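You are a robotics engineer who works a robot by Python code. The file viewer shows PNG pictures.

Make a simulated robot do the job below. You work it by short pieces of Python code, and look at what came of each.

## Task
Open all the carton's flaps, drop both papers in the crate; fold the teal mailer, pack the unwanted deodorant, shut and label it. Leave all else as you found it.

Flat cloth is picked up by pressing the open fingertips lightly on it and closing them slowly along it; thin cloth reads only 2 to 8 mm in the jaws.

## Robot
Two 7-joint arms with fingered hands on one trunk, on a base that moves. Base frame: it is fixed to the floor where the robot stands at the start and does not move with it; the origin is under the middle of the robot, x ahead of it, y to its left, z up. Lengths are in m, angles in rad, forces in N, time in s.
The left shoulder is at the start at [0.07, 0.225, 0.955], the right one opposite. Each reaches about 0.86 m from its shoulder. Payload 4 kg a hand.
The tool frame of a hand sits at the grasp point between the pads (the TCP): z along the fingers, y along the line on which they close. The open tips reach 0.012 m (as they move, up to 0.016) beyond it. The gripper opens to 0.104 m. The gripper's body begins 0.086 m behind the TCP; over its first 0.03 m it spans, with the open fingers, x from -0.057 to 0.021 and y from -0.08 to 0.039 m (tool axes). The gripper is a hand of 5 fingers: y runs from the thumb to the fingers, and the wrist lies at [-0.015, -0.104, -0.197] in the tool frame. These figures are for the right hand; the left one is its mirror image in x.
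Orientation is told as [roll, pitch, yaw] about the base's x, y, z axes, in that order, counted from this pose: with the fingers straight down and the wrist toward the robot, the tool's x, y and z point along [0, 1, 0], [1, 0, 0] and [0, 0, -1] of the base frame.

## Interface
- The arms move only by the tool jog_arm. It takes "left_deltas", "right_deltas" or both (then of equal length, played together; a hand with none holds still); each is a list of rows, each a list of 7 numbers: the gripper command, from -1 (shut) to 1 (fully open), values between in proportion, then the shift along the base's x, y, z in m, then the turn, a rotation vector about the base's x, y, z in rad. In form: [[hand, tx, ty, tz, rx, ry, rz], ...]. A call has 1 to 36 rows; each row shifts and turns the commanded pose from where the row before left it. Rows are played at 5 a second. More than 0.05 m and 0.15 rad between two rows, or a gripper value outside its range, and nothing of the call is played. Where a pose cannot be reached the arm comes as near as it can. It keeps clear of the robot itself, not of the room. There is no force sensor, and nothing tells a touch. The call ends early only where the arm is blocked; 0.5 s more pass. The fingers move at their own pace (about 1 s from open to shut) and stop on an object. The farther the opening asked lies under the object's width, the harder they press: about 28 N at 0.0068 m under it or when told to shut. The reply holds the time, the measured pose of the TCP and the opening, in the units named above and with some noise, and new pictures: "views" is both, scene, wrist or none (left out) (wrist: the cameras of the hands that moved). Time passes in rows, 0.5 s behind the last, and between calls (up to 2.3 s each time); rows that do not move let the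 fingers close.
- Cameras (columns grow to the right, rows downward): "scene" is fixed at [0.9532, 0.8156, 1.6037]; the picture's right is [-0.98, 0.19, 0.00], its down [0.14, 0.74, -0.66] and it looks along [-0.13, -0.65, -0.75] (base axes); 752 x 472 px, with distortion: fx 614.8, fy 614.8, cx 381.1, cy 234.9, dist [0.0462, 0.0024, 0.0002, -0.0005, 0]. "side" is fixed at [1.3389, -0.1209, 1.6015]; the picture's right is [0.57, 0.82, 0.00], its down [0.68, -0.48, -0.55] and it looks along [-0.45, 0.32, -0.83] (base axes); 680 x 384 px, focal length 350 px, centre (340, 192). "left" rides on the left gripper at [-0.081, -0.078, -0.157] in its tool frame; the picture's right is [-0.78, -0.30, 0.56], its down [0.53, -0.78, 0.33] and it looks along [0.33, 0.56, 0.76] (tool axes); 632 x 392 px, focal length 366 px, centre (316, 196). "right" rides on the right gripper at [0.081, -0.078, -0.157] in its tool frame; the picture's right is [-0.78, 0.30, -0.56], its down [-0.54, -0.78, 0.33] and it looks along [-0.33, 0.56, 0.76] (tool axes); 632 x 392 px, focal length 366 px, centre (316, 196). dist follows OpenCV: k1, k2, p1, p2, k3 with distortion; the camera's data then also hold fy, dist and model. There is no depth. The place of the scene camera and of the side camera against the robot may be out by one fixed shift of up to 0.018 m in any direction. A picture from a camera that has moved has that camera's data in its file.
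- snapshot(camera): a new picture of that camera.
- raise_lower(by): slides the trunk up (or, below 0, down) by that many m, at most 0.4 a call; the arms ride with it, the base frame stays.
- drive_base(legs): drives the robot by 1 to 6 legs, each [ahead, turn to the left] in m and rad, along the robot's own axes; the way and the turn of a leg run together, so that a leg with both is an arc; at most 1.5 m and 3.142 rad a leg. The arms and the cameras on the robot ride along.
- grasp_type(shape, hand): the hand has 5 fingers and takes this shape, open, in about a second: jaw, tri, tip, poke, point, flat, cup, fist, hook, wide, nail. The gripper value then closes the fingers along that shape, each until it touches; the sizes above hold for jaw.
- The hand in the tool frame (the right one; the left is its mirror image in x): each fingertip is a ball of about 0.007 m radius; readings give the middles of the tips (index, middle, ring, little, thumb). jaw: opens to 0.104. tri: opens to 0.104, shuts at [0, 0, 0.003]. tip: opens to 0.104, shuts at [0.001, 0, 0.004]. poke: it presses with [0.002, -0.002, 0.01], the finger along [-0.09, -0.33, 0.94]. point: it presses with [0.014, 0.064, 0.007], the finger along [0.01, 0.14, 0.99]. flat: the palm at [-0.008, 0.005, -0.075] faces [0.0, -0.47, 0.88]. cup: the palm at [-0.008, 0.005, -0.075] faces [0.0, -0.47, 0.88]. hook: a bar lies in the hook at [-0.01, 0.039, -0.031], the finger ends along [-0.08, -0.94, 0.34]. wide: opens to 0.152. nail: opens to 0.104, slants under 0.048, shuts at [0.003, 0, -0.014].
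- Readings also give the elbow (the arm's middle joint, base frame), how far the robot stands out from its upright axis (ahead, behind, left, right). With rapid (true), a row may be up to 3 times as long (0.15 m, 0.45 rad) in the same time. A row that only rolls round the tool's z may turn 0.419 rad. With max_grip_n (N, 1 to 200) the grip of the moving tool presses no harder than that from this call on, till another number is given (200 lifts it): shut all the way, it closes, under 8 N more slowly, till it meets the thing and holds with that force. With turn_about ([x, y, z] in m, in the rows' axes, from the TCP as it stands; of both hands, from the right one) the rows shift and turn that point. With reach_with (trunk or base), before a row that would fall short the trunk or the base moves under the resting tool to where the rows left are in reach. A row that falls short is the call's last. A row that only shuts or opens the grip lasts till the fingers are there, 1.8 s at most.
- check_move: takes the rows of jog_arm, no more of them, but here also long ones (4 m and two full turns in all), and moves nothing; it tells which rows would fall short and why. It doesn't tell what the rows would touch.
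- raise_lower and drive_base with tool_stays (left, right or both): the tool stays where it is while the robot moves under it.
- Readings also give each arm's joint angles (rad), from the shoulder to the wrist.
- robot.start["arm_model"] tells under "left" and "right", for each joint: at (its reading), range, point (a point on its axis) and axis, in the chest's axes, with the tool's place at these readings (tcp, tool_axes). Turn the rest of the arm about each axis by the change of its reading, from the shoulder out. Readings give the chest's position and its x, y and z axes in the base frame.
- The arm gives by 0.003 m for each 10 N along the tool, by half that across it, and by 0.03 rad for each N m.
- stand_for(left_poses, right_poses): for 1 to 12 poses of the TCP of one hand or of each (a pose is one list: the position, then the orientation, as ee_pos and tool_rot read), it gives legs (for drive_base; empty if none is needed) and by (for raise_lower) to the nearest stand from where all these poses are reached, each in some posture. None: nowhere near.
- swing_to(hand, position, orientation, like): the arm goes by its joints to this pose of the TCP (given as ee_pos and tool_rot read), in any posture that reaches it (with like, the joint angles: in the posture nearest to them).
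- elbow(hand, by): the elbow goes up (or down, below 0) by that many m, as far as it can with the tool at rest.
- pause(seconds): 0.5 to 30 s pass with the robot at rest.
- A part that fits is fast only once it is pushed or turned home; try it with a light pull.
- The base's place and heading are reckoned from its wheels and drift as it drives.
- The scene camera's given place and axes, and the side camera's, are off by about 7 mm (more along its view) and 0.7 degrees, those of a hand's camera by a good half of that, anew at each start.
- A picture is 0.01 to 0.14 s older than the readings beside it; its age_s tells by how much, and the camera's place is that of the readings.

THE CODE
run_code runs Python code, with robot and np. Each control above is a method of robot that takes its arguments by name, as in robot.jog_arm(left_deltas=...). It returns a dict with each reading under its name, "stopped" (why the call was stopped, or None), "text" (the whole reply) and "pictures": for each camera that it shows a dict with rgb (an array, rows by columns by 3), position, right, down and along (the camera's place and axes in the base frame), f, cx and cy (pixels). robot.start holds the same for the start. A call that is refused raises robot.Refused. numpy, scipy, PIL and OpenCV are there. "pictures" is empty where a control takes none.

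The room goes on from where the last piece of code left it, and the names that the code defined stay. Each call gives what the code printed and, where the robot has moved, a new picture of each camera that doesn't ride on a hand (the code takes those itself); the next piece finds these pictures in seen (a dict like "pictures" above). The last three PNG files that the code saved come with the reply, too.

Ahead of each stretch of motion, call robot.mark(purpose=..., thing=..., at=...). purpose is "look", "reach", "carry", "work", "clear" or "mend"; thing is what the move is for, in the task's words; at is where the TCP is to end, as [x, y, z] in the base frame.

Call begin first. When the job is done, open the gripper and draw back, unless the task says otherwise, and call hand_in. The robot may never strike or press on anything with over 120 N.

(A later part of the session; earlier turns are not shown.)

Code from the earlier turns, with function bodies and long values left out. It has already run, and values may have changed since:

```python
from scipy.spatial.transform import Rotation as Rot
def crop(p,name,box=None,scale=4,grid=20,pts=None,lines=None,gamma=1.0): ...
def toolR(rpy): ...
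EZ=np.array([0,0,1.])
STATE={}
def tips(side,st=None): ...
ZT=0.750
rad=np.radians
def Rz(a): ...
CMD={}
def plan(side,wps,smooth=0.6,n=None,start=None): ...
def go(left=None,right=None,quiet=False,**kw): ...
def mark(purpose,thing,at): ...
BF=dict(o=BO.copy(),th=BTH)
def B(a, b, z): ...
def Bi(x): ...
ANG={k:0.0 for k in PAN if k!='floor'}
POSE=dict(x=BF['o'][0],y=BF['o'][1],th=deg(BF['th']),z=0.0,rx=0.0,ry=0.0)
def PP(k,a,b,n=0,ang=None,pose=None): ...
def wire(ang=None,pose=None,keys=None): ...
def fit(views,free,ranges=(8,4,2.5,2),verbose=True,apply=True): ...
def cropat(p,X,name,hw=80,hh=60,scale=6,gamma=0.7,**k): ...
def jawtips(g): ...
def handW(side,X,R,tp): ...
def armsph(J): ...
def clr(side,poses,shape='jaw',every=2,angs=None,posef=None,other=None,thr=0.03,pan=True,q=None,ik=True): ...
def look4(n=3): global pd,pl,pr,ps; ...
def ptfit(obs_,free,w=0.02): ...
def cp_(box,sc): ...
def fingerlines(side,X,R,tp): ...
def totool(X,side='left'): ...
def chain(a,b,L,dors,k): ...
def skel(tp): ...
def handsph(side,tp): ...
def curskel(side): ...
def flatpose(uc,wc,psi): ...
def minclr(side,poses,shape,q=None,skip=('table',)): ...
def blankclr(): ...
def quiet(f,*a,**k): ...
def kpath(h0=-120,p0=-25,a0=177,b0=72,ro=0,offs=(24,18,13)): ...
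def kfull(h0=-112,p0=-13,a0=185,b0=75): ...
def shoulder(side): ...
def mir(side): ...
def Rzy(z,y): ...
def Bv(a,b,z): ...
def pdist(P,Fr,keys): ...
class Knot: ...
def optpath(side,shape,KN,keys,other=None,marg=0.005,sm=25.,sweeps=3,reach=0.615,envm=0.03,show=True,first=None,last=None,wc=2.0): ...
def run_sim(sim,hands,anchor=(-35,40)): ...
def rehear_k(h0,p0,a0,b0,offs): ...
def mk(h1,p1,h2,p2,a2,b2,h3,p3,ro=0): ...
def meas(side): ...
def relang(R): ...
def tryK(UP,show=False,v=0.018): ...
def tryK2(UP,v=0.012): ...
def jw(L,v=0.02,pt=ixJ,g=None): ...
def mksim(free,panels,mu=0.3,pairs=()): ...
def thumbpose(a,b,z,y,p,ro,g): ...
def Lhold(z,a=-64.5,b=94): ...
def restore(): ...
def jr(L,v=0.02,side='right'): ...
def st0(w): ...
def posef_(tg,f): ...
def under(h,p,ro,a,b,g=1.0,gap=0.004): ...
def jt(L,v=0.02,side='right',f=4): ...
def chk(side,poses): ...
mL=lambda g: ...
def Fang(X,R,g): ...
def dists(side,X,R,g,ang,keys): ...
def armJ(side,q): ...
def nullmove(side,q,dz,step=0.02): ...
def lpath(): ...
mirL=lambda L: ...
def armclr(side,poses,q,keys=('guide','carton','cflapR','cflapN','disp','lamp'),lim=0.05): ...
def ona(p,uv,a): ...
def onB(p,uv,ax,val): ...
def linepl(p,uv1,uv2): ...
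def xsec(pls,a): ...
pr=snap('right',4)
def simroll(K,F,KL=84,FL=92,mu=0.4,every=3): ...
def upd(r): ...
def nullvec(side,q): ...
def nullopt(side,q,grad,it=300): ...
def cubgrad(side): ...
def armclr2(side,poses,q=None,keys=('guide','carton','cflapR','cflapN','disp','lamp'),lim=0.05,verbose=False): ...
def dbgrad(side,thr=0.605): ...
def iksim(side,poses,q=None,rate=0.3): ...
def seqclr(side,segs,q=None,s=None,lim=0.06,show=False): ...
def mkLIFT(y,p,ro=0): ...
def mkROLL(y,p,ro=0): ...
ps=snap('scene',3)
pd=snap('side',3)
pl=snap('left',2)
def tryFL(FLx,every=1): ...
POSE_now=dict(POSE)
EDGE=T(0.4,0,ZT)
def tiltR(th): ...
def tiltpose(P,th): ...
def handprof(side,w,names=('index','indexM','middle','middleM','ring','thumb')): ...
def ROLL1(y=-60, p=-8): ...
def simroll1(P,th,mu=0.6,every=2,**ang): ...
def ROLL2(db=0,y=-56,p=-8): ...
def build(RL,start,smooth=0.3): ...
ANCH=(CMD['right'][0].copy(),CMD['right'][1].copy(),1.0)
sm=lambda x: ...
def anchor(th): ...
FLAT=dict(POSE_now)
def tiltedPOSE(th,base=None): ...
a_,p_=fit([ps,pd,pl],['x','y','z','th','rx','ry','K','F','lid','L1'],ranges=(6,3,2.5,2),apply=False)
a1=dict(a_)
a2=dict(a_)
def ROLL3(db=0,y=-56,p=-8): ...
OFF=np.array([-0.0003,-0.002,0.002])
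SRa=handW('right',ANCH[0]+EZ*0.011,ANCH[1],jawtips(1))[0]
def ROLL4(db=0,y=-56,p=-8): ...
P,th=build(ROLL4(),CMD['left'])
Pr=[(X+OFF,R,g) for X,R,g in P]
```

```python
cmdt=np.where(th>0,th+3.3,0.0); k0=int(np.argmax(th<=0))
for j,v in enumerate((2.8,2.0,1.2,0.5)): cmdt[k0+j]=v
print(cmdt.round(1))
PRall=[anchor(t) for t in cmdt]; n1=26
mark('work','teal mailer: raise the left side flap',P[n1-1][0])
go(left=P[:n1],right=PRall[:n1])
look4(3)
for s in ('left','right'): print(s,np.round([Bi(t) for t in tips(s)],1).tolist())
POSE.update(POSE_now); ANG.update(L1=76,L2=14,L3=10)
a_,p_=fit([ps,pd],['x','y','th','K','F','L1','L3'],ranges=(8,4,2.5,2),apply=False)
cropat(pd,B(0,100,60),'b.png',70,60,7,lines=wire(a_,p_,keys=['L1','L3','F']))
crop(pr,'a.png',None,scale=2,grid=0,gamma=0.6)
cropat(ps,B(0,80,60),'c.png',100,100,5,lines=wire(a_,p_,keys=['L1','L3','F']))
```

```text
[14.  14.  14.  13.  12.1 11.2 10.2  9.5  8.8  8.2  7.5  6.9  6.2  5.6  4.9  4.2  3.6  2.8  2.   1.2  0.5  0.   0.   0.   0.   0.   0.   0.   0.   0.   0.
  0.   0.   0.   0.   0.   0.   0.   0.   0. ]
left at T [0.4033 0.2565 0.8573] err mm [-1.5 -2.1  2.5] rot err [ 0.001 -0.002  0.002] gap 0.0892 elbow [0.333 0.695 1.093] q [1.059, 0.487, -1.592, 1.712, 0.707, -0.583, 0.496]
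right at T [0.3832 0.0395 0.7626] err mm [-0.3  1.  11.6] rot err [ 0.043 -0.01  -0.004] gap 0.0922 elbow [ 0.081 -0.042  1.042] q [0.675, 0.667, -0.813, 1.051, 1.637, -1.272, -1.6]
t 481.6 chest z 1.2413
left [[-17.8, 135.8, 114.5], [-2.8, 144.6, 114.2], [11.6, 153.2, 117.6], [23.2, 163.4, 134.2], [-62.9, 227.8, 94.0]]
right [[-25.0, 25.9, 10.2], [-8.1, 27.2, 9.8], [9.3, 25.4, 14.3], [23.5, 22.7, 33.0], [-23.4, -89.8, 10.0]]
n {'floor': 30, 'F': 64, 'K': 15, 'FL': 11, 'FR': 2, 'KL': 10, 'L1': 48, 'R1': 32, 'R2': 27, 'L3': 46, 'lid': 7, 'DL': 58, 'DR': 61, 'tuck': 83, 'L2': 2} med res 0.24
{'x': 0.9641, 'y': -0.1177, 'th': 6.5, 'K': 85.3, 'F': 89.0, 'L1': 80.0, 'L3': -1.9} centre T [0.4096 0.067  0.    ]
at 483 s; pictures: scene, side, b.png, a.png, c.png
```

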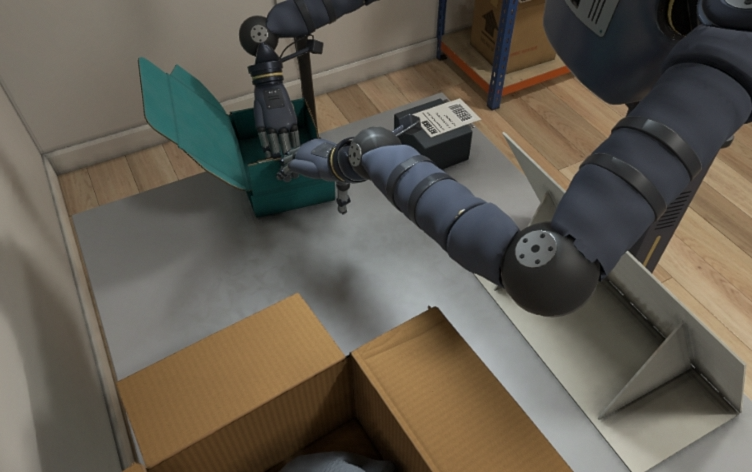

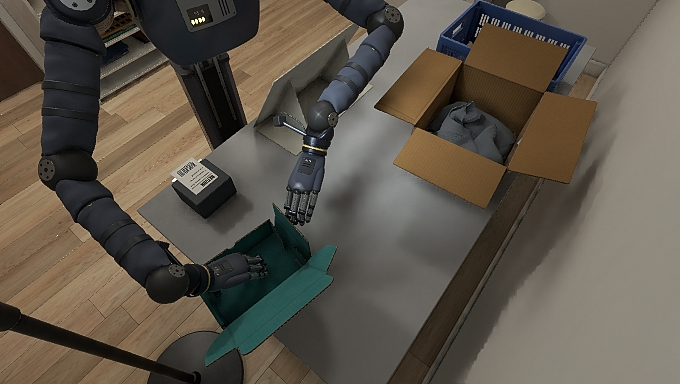

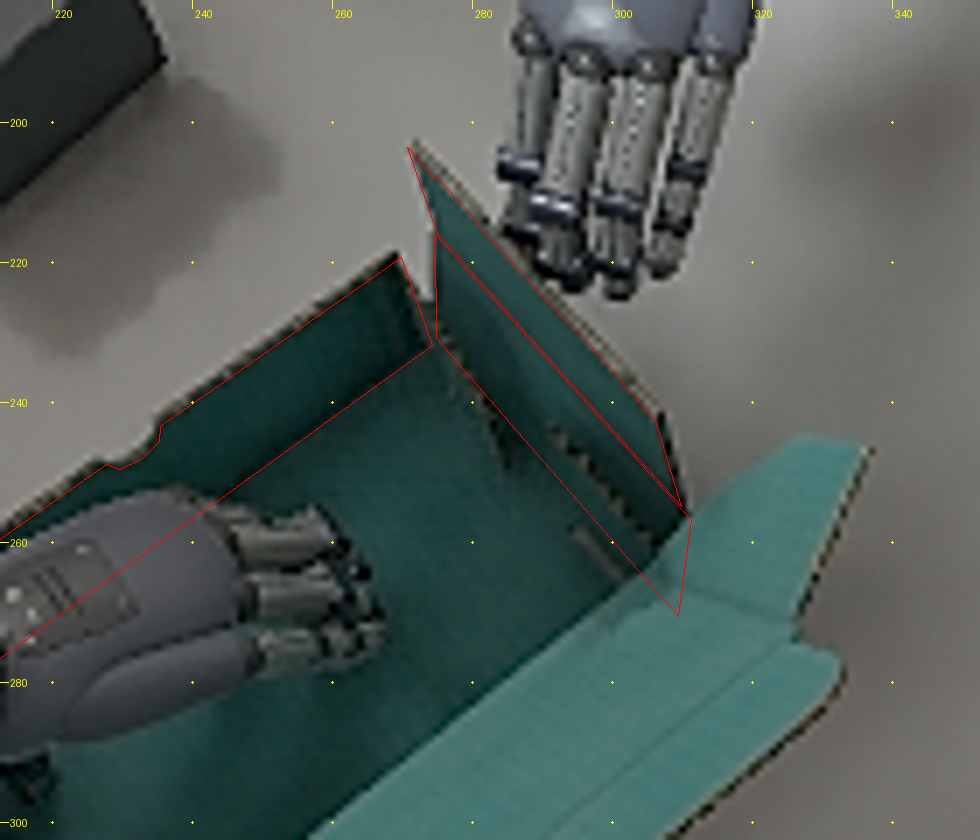

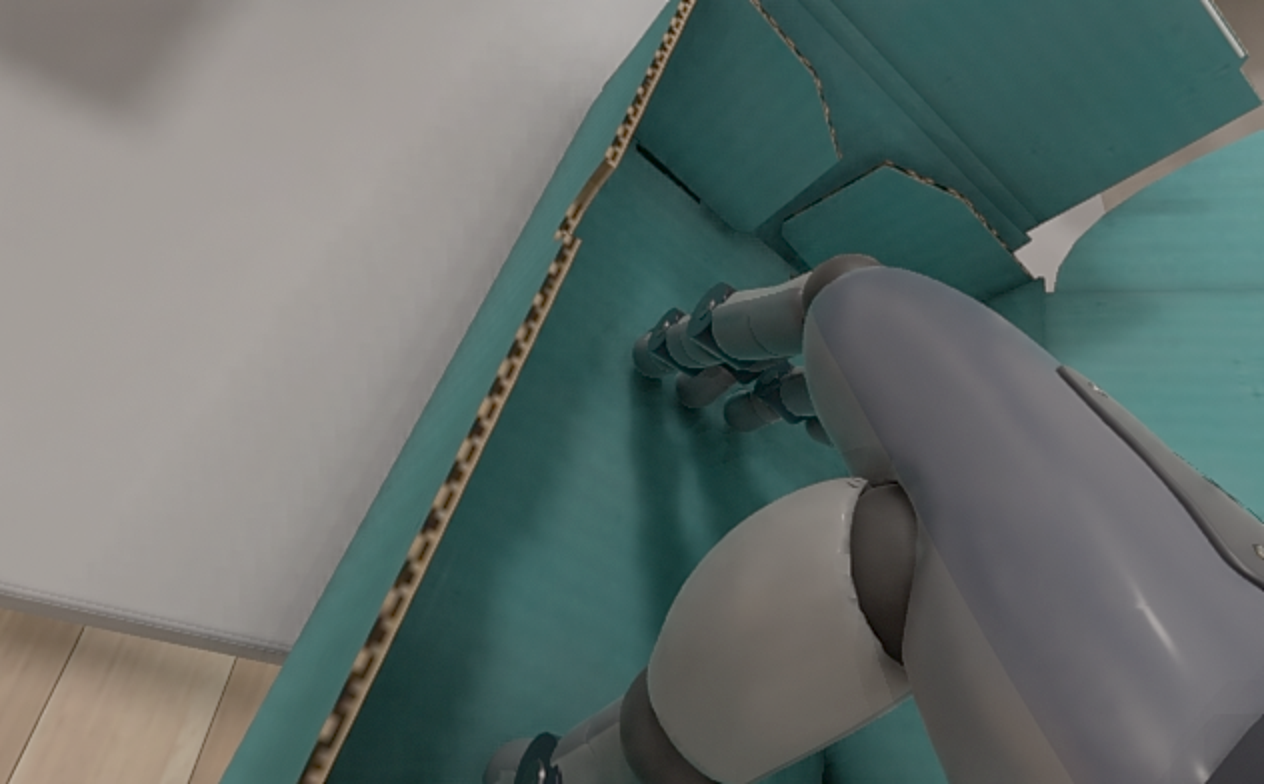

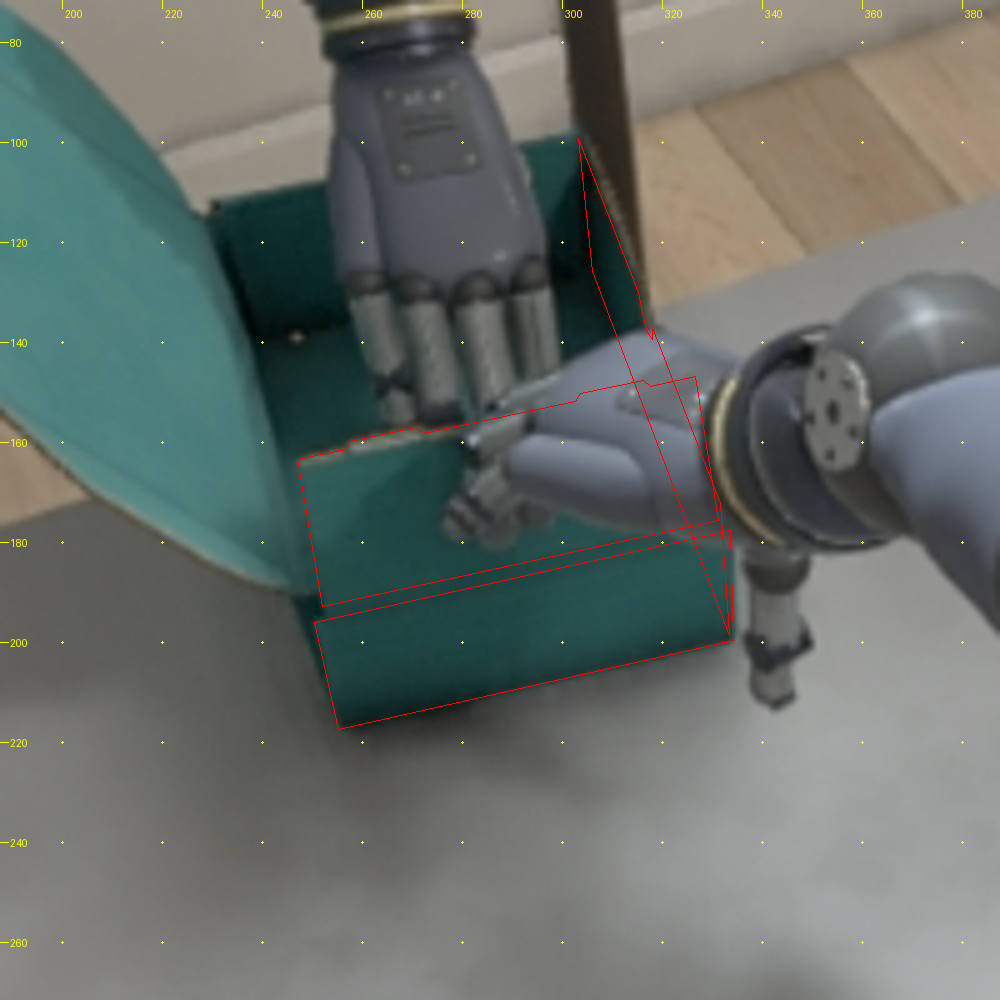

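```python
ANG.update(K=85.2,F=89); POSE.update(x=0.9638,y=-0.1173,th=6.6); BF['o']=np.array([POSE['x'],POSE['y'],ZT]); BF['th']=rad(POSE['th'])
POSE_now=dict(POSE); BF_now={k:(v.copy() if hasattr(v,'copy') else v) for k,v in BF.items()}
RL=[x[0] for x in ROLL4()]
P2=plan('left',jr(RL[7:11],side='left'),0.3); print(len(P2))
mark('work','teal mailer: roll the left flap over the ears',P2[-1][0])
go(left=P2)
look4(3)
for s in ('left','right'): print(s,np.round([Bi(t) for t in tips(s)],1).tolist())
ANG.update(L1=87,L2=75,L3=62,FL=93,KL=89)
a_,p_=fit([ps,pd],['x','y','th','K','F','L1'],ranges=(5,2.5,2),apply=False)
cropat(pd,B(0,100,40),'b.png',50,45,10,lines=wire(a_,p_,keys=['L1','L3','F']))
crop(pr,'a.png',(250,0,632,230),scale=3,grid=0,gamma=0.6,lines=wire(a_,p_,keys=['L1','L3']))
crop(pl,'c.png',None,scale=2,grid=0,gamma=0.6,lines=wire(a_,p_,keys=['L1','L2','L3']))
```

```text
12
left at T [0.4093 0.1668 0.8055] err mm [-1.9 -3.5  3.5] rot err [-0.002 -0.     0.001] gap 0.0476 elbow [0.341 0.555 1.102] q [1.152, 0.059, -1.71, 1.059, 1.655, -0.6, -0.585]
t 485.9 chest z 1.2414
left [[-20.2, 66.1, 53.0], [-2.7, 67.6, 53.4], [12.6, 69.7, 57.6], [28.0, 70.3, 68.8], [-21.4, 128.2, 50.9]]
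right [[-25.0, 29.3, 9.7], [-8.5, 29.8, 10.8], [9.4, 29.0, 13.6], [23.7, 26.5, 32.2], [-21.9, -84.3, 9.3]]
n {'floor': 31, 'F': 43, 'K': 17, 'FL': 10, 'FR': 2, 'KL': 18, 'L1': 54, 'R1': 31, 'R2': 28, 'lid': 7, 'DL': 62, 'DR': 60, 'tuck': 83, 'L2': 11} med res 0.29
{'x': 0.9649, 'y': -0.1179, 'th': 6.3, 'K': 86.3, 'F': 88.6, 'L1': 90.4} centre T [0.4103 0.0666 0.    ]
at 487 s; pictures: scene, side, b.png, a.png, c.png
```

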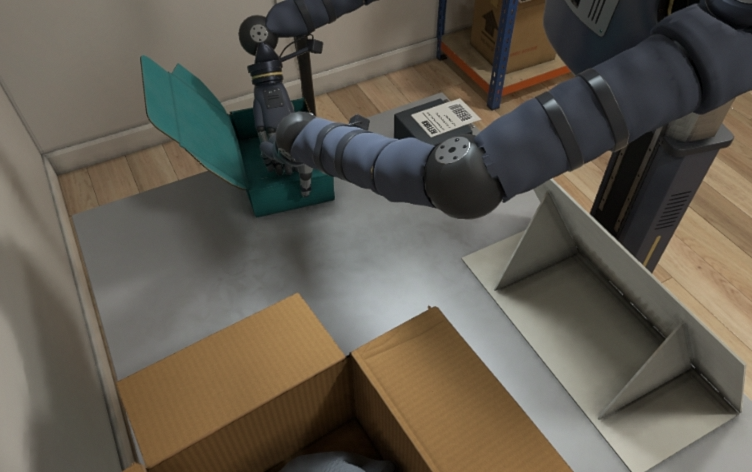

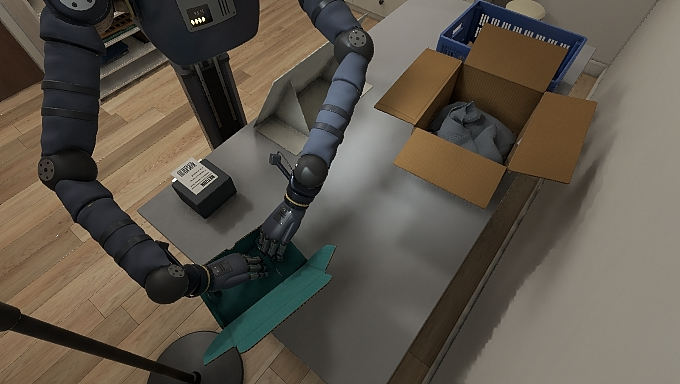

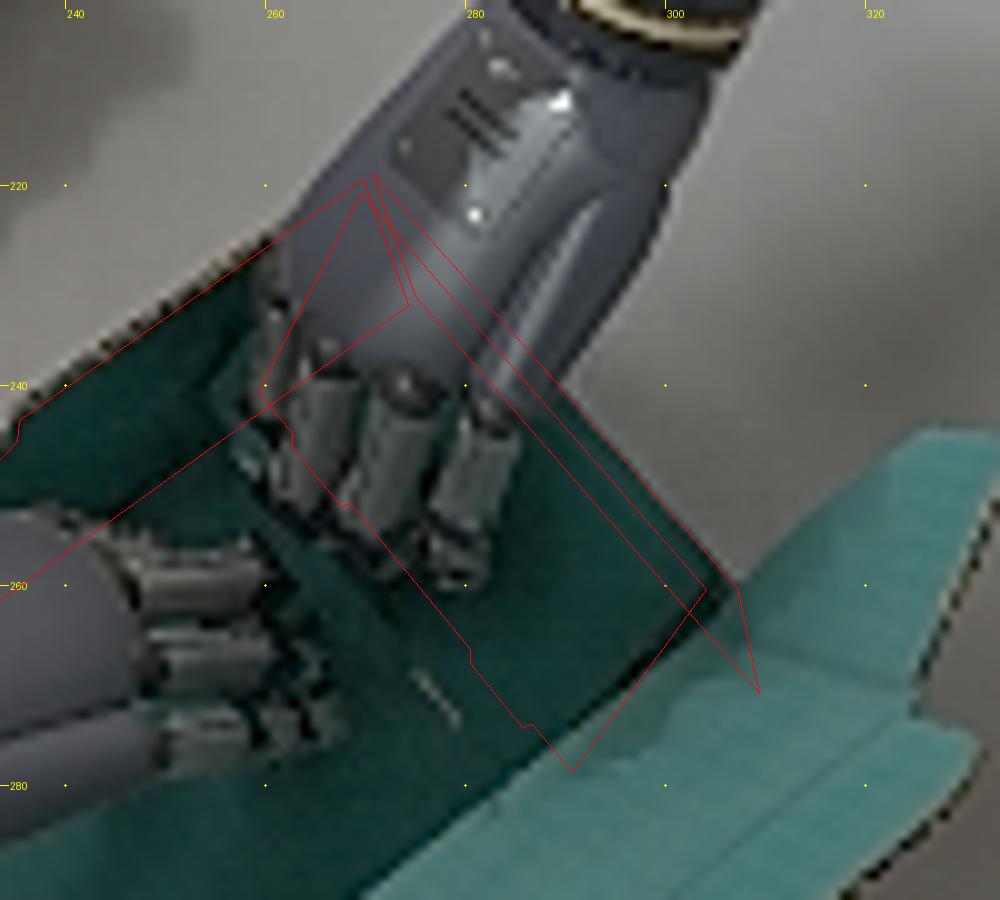

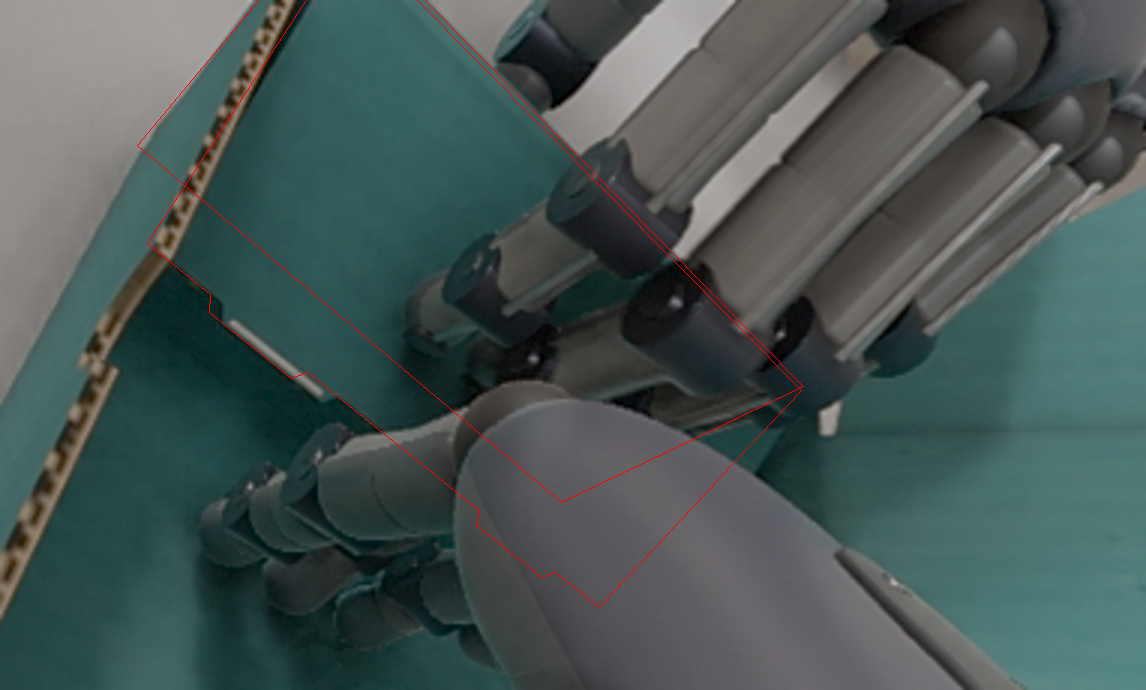

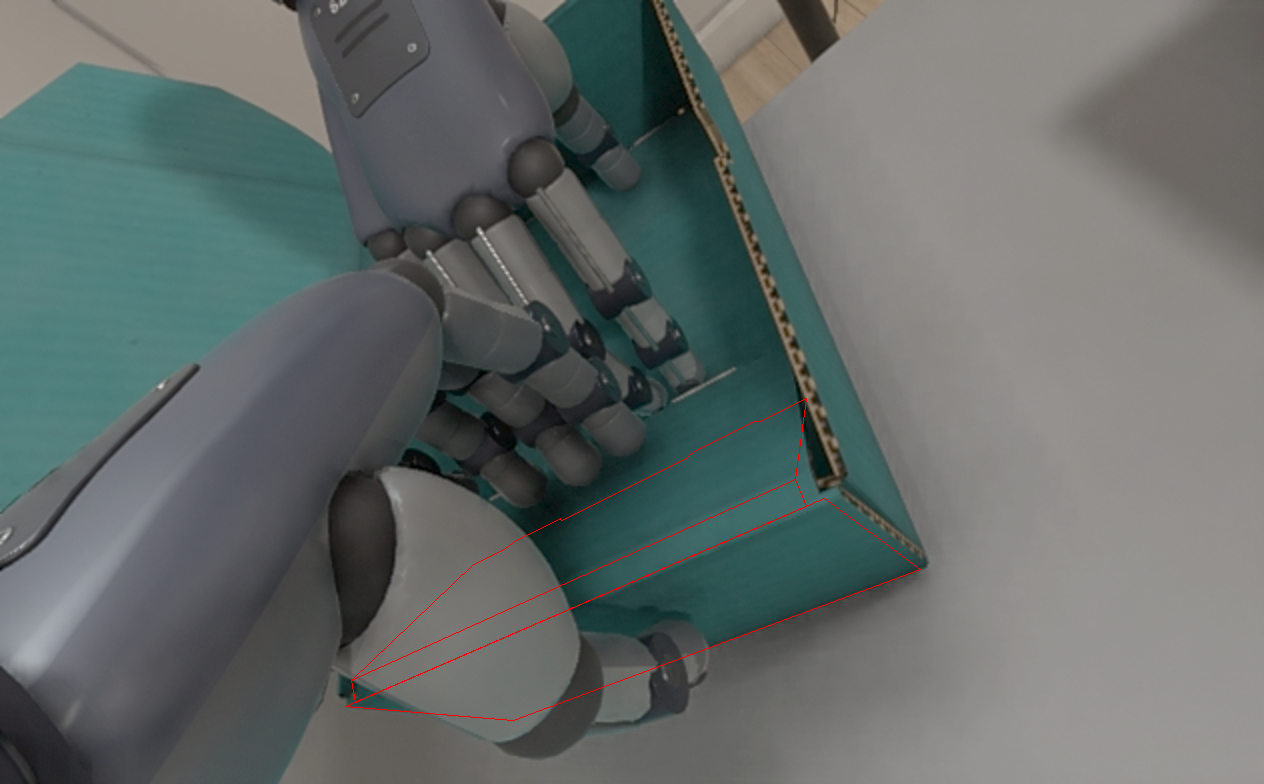

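```python
P3=plan('left',jr([(-17,76,40,-87,-2,0,-.22,0.008),(-17,88,28,-90,0,0,-.46,0.008),(-17,104,19,-94,2,0,-.86,0.006)],side='left'),0.3); print(len(P3))
mark('work','teal mailer: press the left inner wall out against the ears',P3[-1][0])
go(left=P3+[P3[-1]]*2,max_grip_n=14)
look4(4)
for s in ('left','right'): print(s,np.round([Bi(t) for t in tips(s)],1).tolist())
ANG.update(L1=90,L2=90,L3=90,FL=90,KL=90)
a_,p_=fit([ps,pd],['x','y','th','K','F','L1'],ranges=(5,2.5,2),apply=False)
cropat(pd,B(0,100,40),'b.png',50,45,10)
crop(pr,'a.png',(250,0,632,230),scale=3,grid=0,gamma=0.6)
crop(pl,'c.png',(230,100,480,320),scale=4.5,grid=10,gamma=0.5)
```

```text
6
left at T [0.4168 0.1772 0.778 ] err mm [-1.1 -4.9  4.7] rot err [ 0.002  0.003 -0.004] gap 0.0276 elbow [0.326 0.526 1.09 ] q [1.096, -0.04, -1.639, 0.819, 1.763, -0.792, -0.951]
t 489.4 chest z 1.2408
left [[-20.1, 87.8, 23.5], [-2.7, 86.6, 23.2], [12.7, 84.0, 26.7], [28.7, 88.0, 39.0], [-12.2, 123.3, 27.0]]
right [[-23.8, 28.0, 8.8], [-6.9, 27.9, 8.9], [10.5, 27.6, 12.7], [24.8, 25.0, 31.2], [-21.0, -85.6, 8.1]]
n {'floor': 34, 'F': 52, 'K': 19, 'FL': 7, 'FR': 3, 'KL': 10, 'L1': 55, 'R1': 32, 'R2': 27, 'lid': 8, 'DL': 62, 'DR': 59, 'tuck': 80, 'L2': 10} med res 0.26
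{'x': 0.965, 'y': -0.118, 'th': 6.3, 'K': 87.0, 'F': 89.0, 'L1': 89.0} centre T [0.4103 0.0665 0.    ]
at 493 s; pictures: scene, side, b.png, a.png, c.png
```

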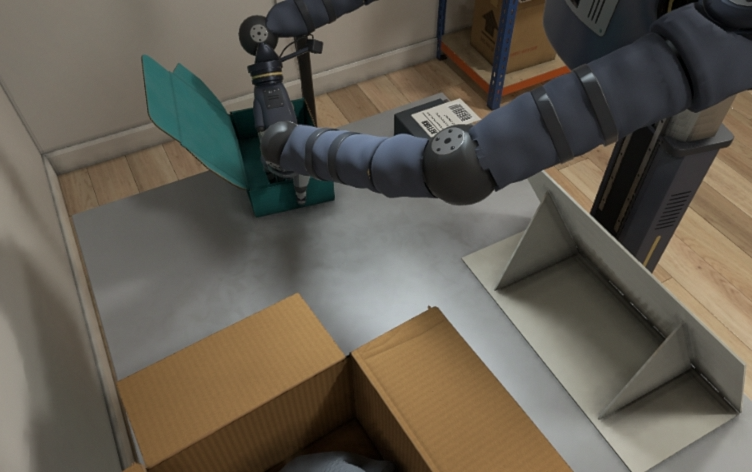

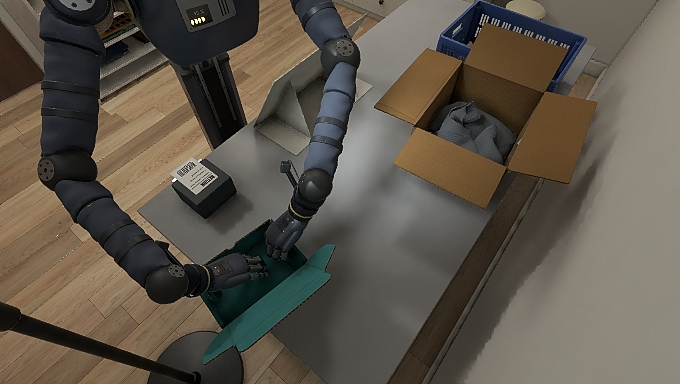

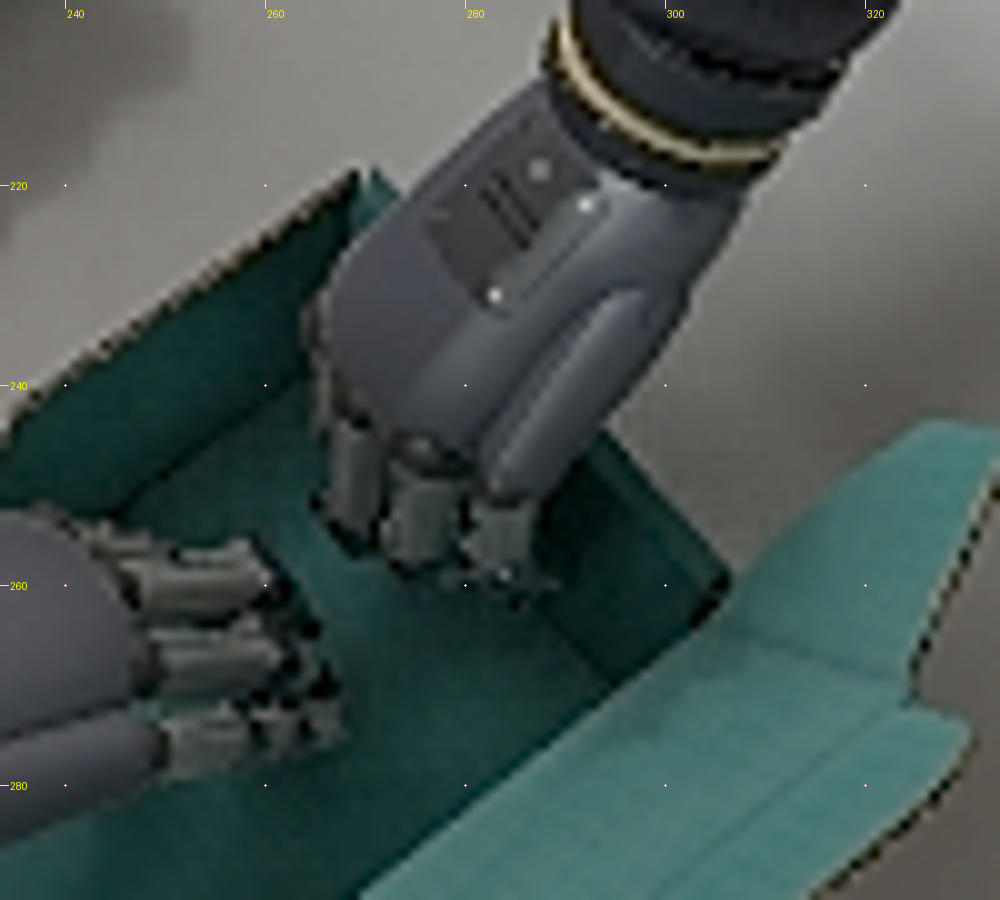

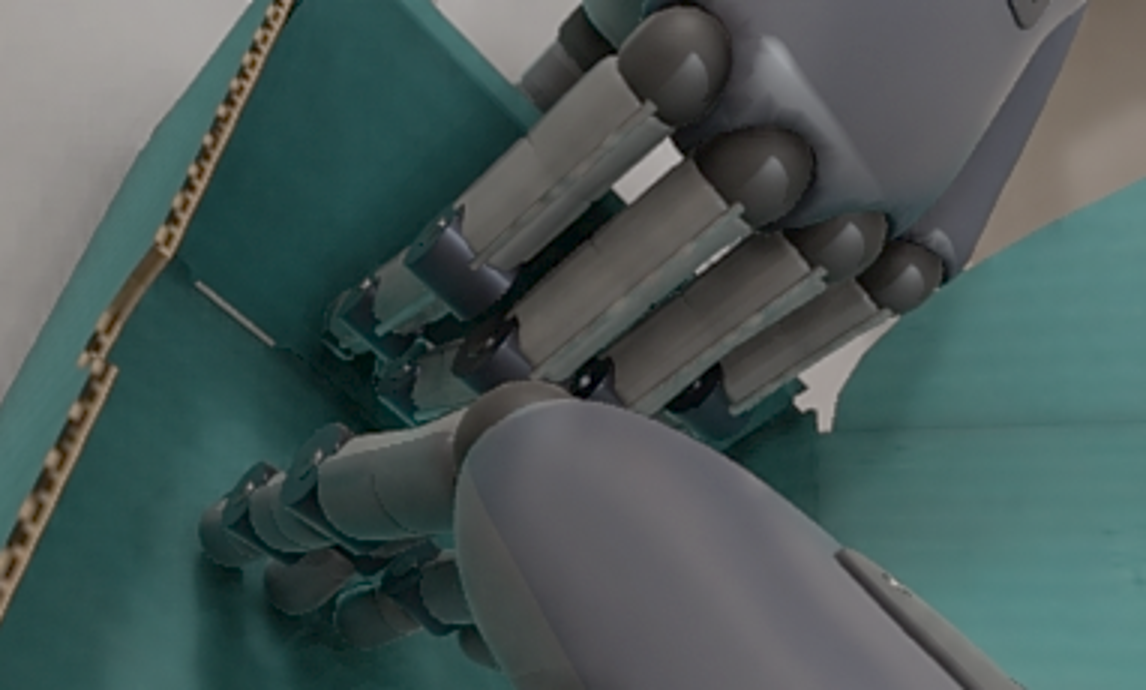

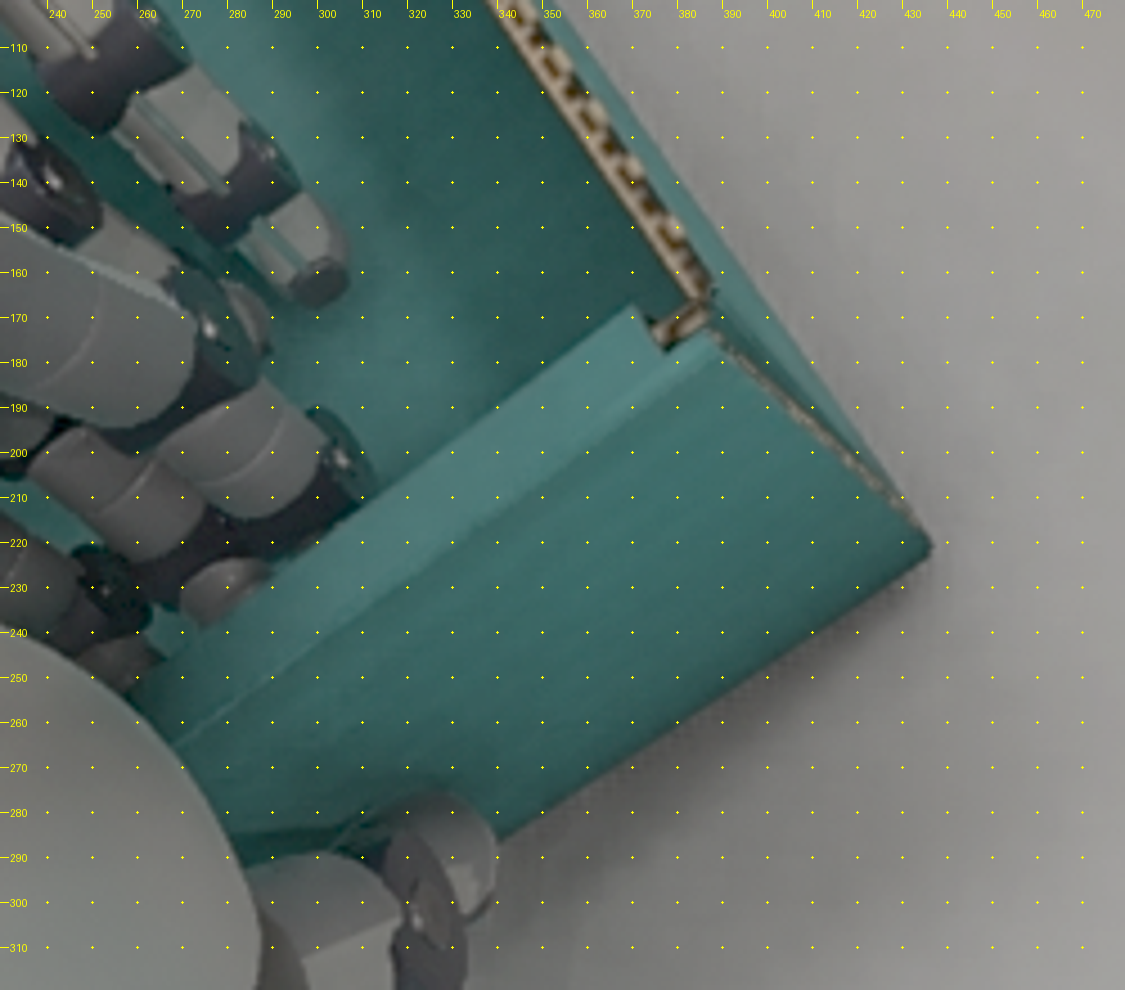

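```python
P4=plan('left',jr([(-17,106,23,-94,2,0,-1,0.002)],side='left'),0.2); print(len(P4))
mark('work','teal mailer: press the left inner wall out against the ears',P4[-1][0])
go(left=P4+[P4[-1]]*3,max_grip_n=200)
look4(4)
for s in ('left','right'): print(s,np.round([Bi(t) for t in tips(s)],1).tolist())
cropat(pd,B(0,100,40),'b.png',50,45,10)
crop(pr,'a.png',(250,0,632,230),scale=3,grid=0,gamma=0.6)
crop(pl,'c.png',(230,100,480,320),scale=4.5,grid=10,gamma=0.5)
```

```text
3
left at T [0.4198 0.1811 0.7776] err mm [0.7 1.3 0.4] rot err [ 0.011  0.006 -0.001] gap 0.0127 elbow [0.328 0.524 1.09 ] q [1.1, -0.035, -1.642, 0.824, 1.758, -0.798, -0.942]
t 494.4 chest z 1.2409
left [[-16.3, 103.0, 23.8], [-0.9, 100.8, 24.9], [16.9, 100.6, 28.2], [32.6, 98.3, 38.2], [-10.5, 121.0, 27.5]]
right [[-23.5, 28.2, 9.0], [-6.1, 26.9, 10.0], [10.8, 27.7, 13.0], [25.1, 25.0, 31.6], [-21.5, -85.9, 9.0]]
at 498 s; pictures: scene, side, b.png, a.png, c.png
```

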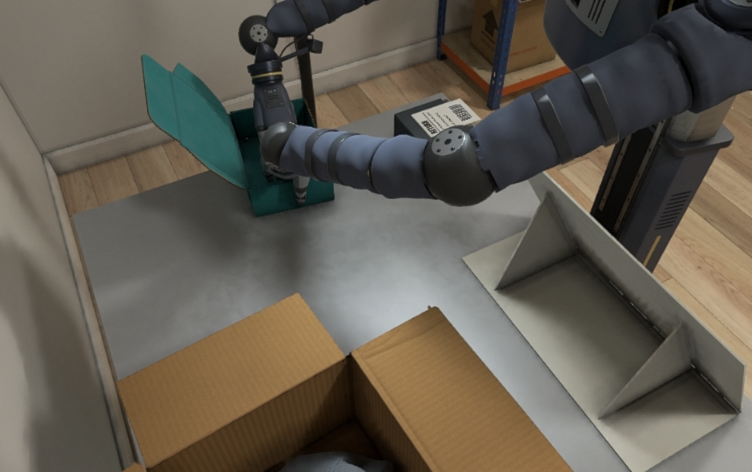

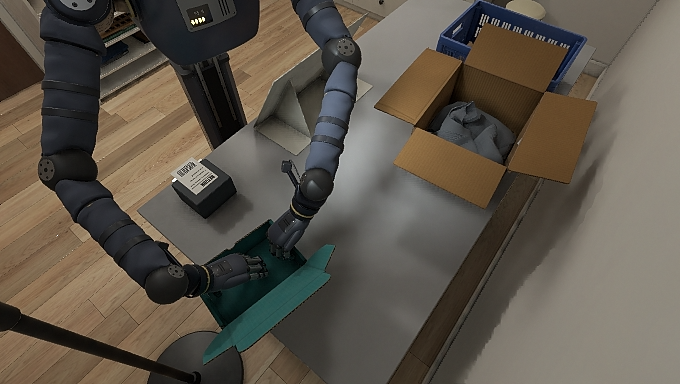

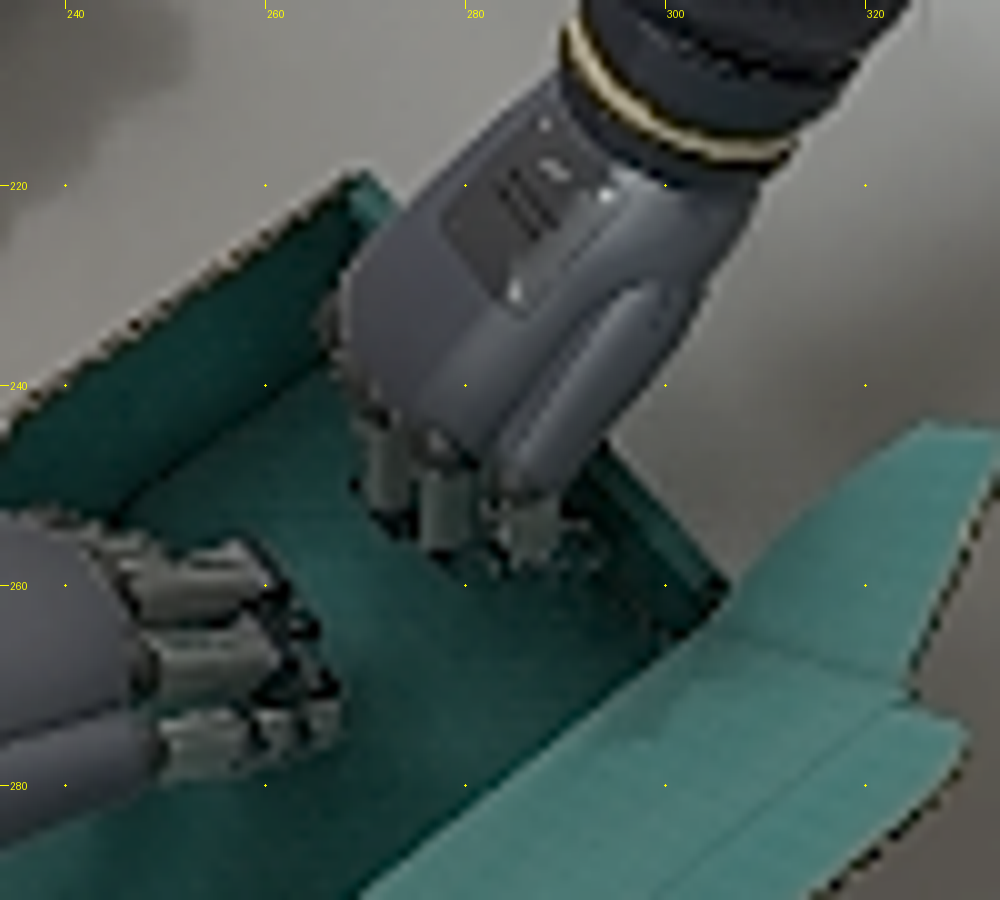

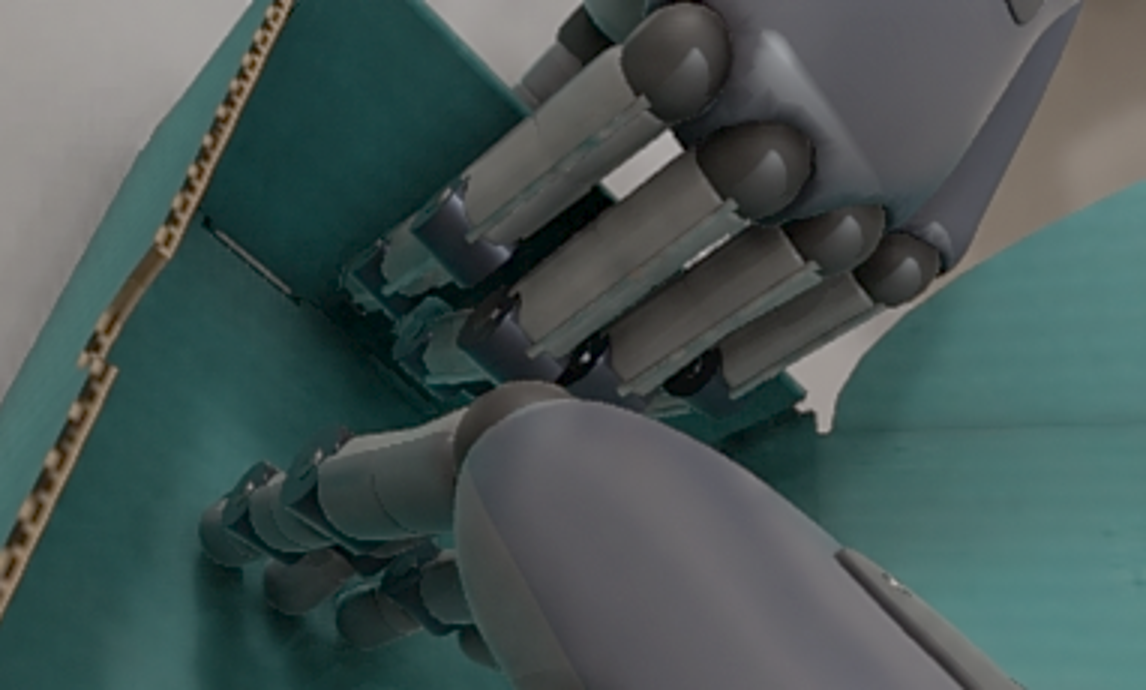

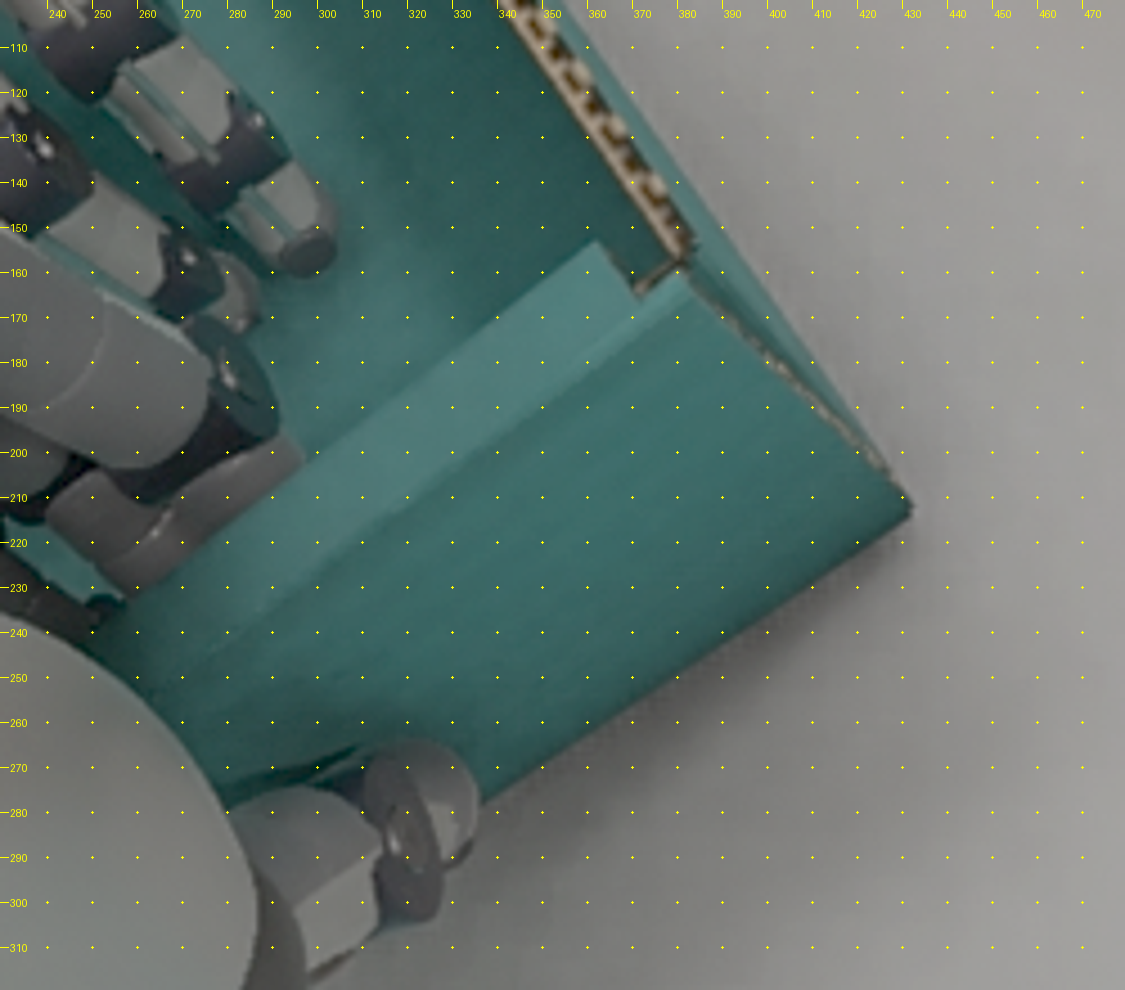

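```python
def spineL(i1,i2,o1,o2,b1,b2):
    for nm,(n,d) in (('in',linepl(pl,i1,i2)),('out',linepl(pl,o1,o2)),('bot',linepl(pl,b1,b2))):
        z=0 if nm=='bot' else 71
        print(nm,[round((d-n[0]*a-n[2]*z)/n[1],1) for a in (-70,-30)],'db/dz',round(-n[2]/n[1],2))
spineL((362,152.7),(259,231.5),(382.5,163),(270,249),(432.5,213.5),(337,278))
crop(pl,'c.png',(330,135,410,200),scale=13,grid=10,gamma=0.5)
crop(pr,'a.png',(305,55,375,115),scale=14,grid=10,gamma=0.45)
print(onB(pr,(318,73),2,2.4),onB(pr,(349,101),2,2.4))
```

```text
in [np.float64(105.9), np.float64(105.0)] db/dz 0.71
out [np.float64(115.6), np.float64(115.5)] db/dz 0.63
bot [np.float64(114.9), np.float64(114.6)] db/dz 0.4
[-51.5 110.1   2.4] [-21.2 108.1   2.4]
at 498 s; pictures: c.png, a.png
```

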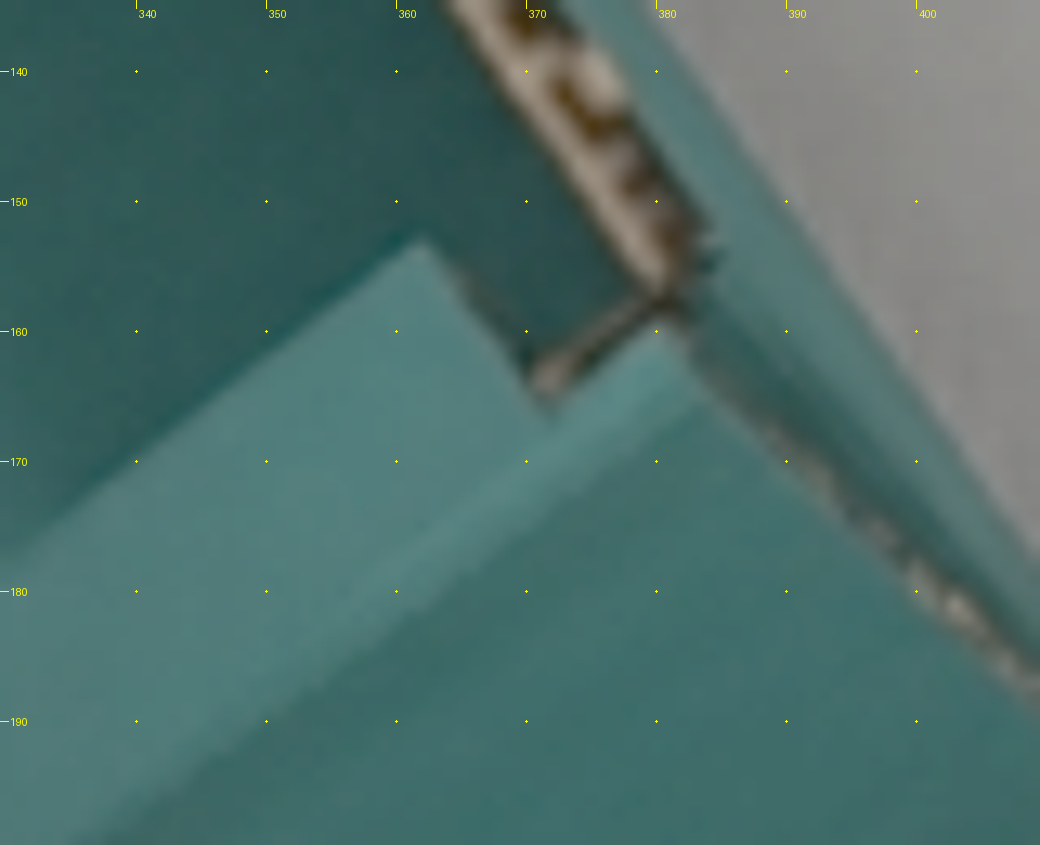

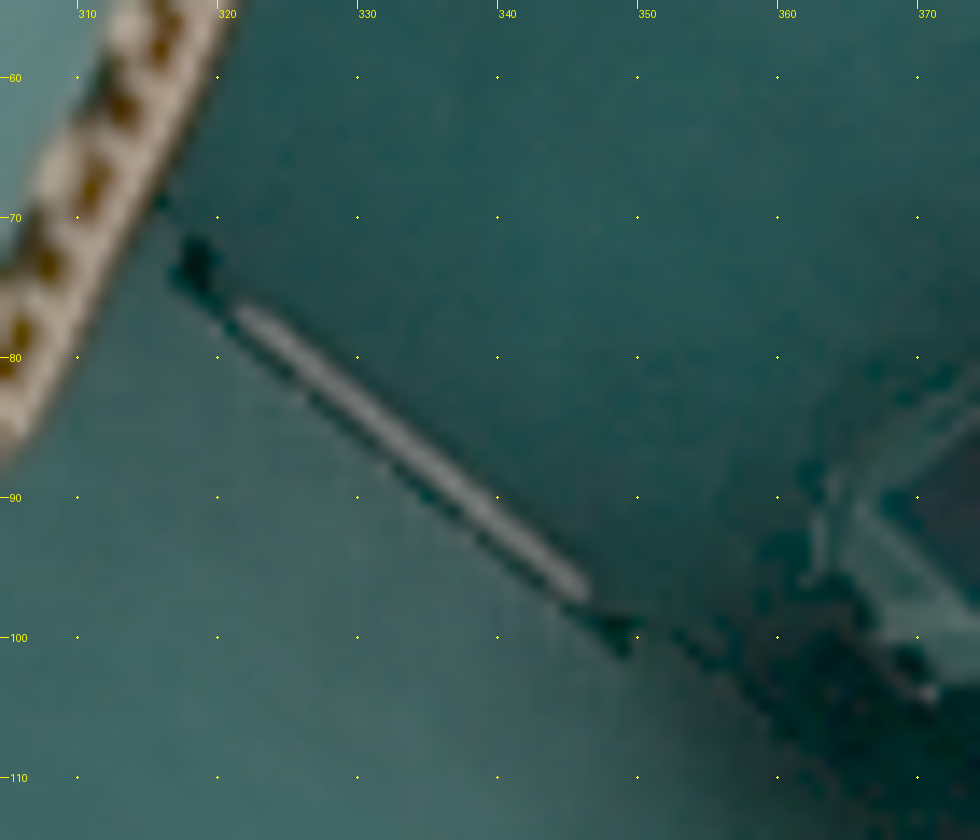

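```python
ANG.update(L1=90,L2=78,L3=102,K=87,F=89)
def fullW(side):
    S,_=handW(side,np.array(STATE[side+'_ee_pos']),toolR(STATE[side+'_tool_rot']),np.array(STATE[side+'_fingertips'])*mir(side) if False else jawtips(CMD[side][2]))
    return np.r_[S,armsph(armJ(side,np.array(STATE[side+'_joint angles'])))]
OL=fullW('left')
wr=jt([(-22,-89,25,88,0,0,1,0.008),(-24,-86,95,84,-3,0,1,0.022),(-45,-55,125,50,-10,5,1,0.03),(-65,20,130,5,-18,12,1,0.03),(-60,85,112,-17,-20,15,1,0.022),(-51,108,96,-20,-20,15,1,0.012)])
for w in wr: w['w']=0.13
PR=plan('right',wr,0.5); print(len(PR))
clr('right',PR,every=2,other=OL,thr=0.04); r_=chk('right',PR)
```

```text
25
0 [0.383 0.039 0.752] q [ 0.69  0.65 -0.84  1.03  1.6  -1.26 -1.58] | table/middle -10, floor/thumb -8, R3/thumbM 7, other/middleP 23
2 [0.384 0.041 0.767] q [ 0.69  0.68 -0.84  1.08  1.62 -1.27 -1.54] | table/middle 5, floor/middle 3, other/middleM 20
4 [0.385 0.043 0.794] q [ 0.7   0.72 -0.83  1.16  1.64 -1.28 -1.47] | other/middleM 18
6 [0.387 0.044 0.838] q [ 0.72  0.78 -0.81  1.28  1.69 -1.29 -1.36] | other/middleM 19
8 [0.393 0.051 0.862] q [ 0.68  0.84 -0.76  1.39  1.7  -1.18 -1.15] | other/index 22
10 [0.398 0.057 0.878] q [ 0.61  0.9  -0.73  1.52  1.66 -1.01 -0.88] | other/index 31
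12 [0.403 0.064 0.889] q [ 0.54  0.96 -0.72  1.65  1.54 -0.81 -0.54] | 
14 [0.407 0.076 0.894] q [ 0.47  0.99 -0.71  1.8   1.21 -0.64 -0.06] | 
16 [0.407 0.086 0.898] q [ 0.3   0.92 -0.58  1.93  0.74 -0.68  0.44] | 
18 [0.408 0.102 0.897] q [ 0.17  0.74 -0.46  2.03  0.33 -0.85  0.76] | 
20 [0.414 0.129 0.887] q [ 0.1   0.49 -0.45  2.05 -0.06 -1.02  0.93] | other/thumb 20
22 [0.422 0.147 0.875] q [ 0.09  0.37 -0.47  2.   -0.23 -1.06  1.  ] | other/thumb 15
24 [0.426 0.154 0.868] q [ 0.1   0.34 -0.49  1.98 -0.28 -1.07  1.01] | other/thumb 16
every row is in reach
right fingertips at the last pose, as now bent (base frame): [[1.009, -0.037, 0.887], [1.007, -0.053, 0.882], [1.003, -0.07, 0.881], [0.992, -0.087, 0.894], [0.903, -0.017, 0.848]]
at 500 s; pictures: scene, side
```

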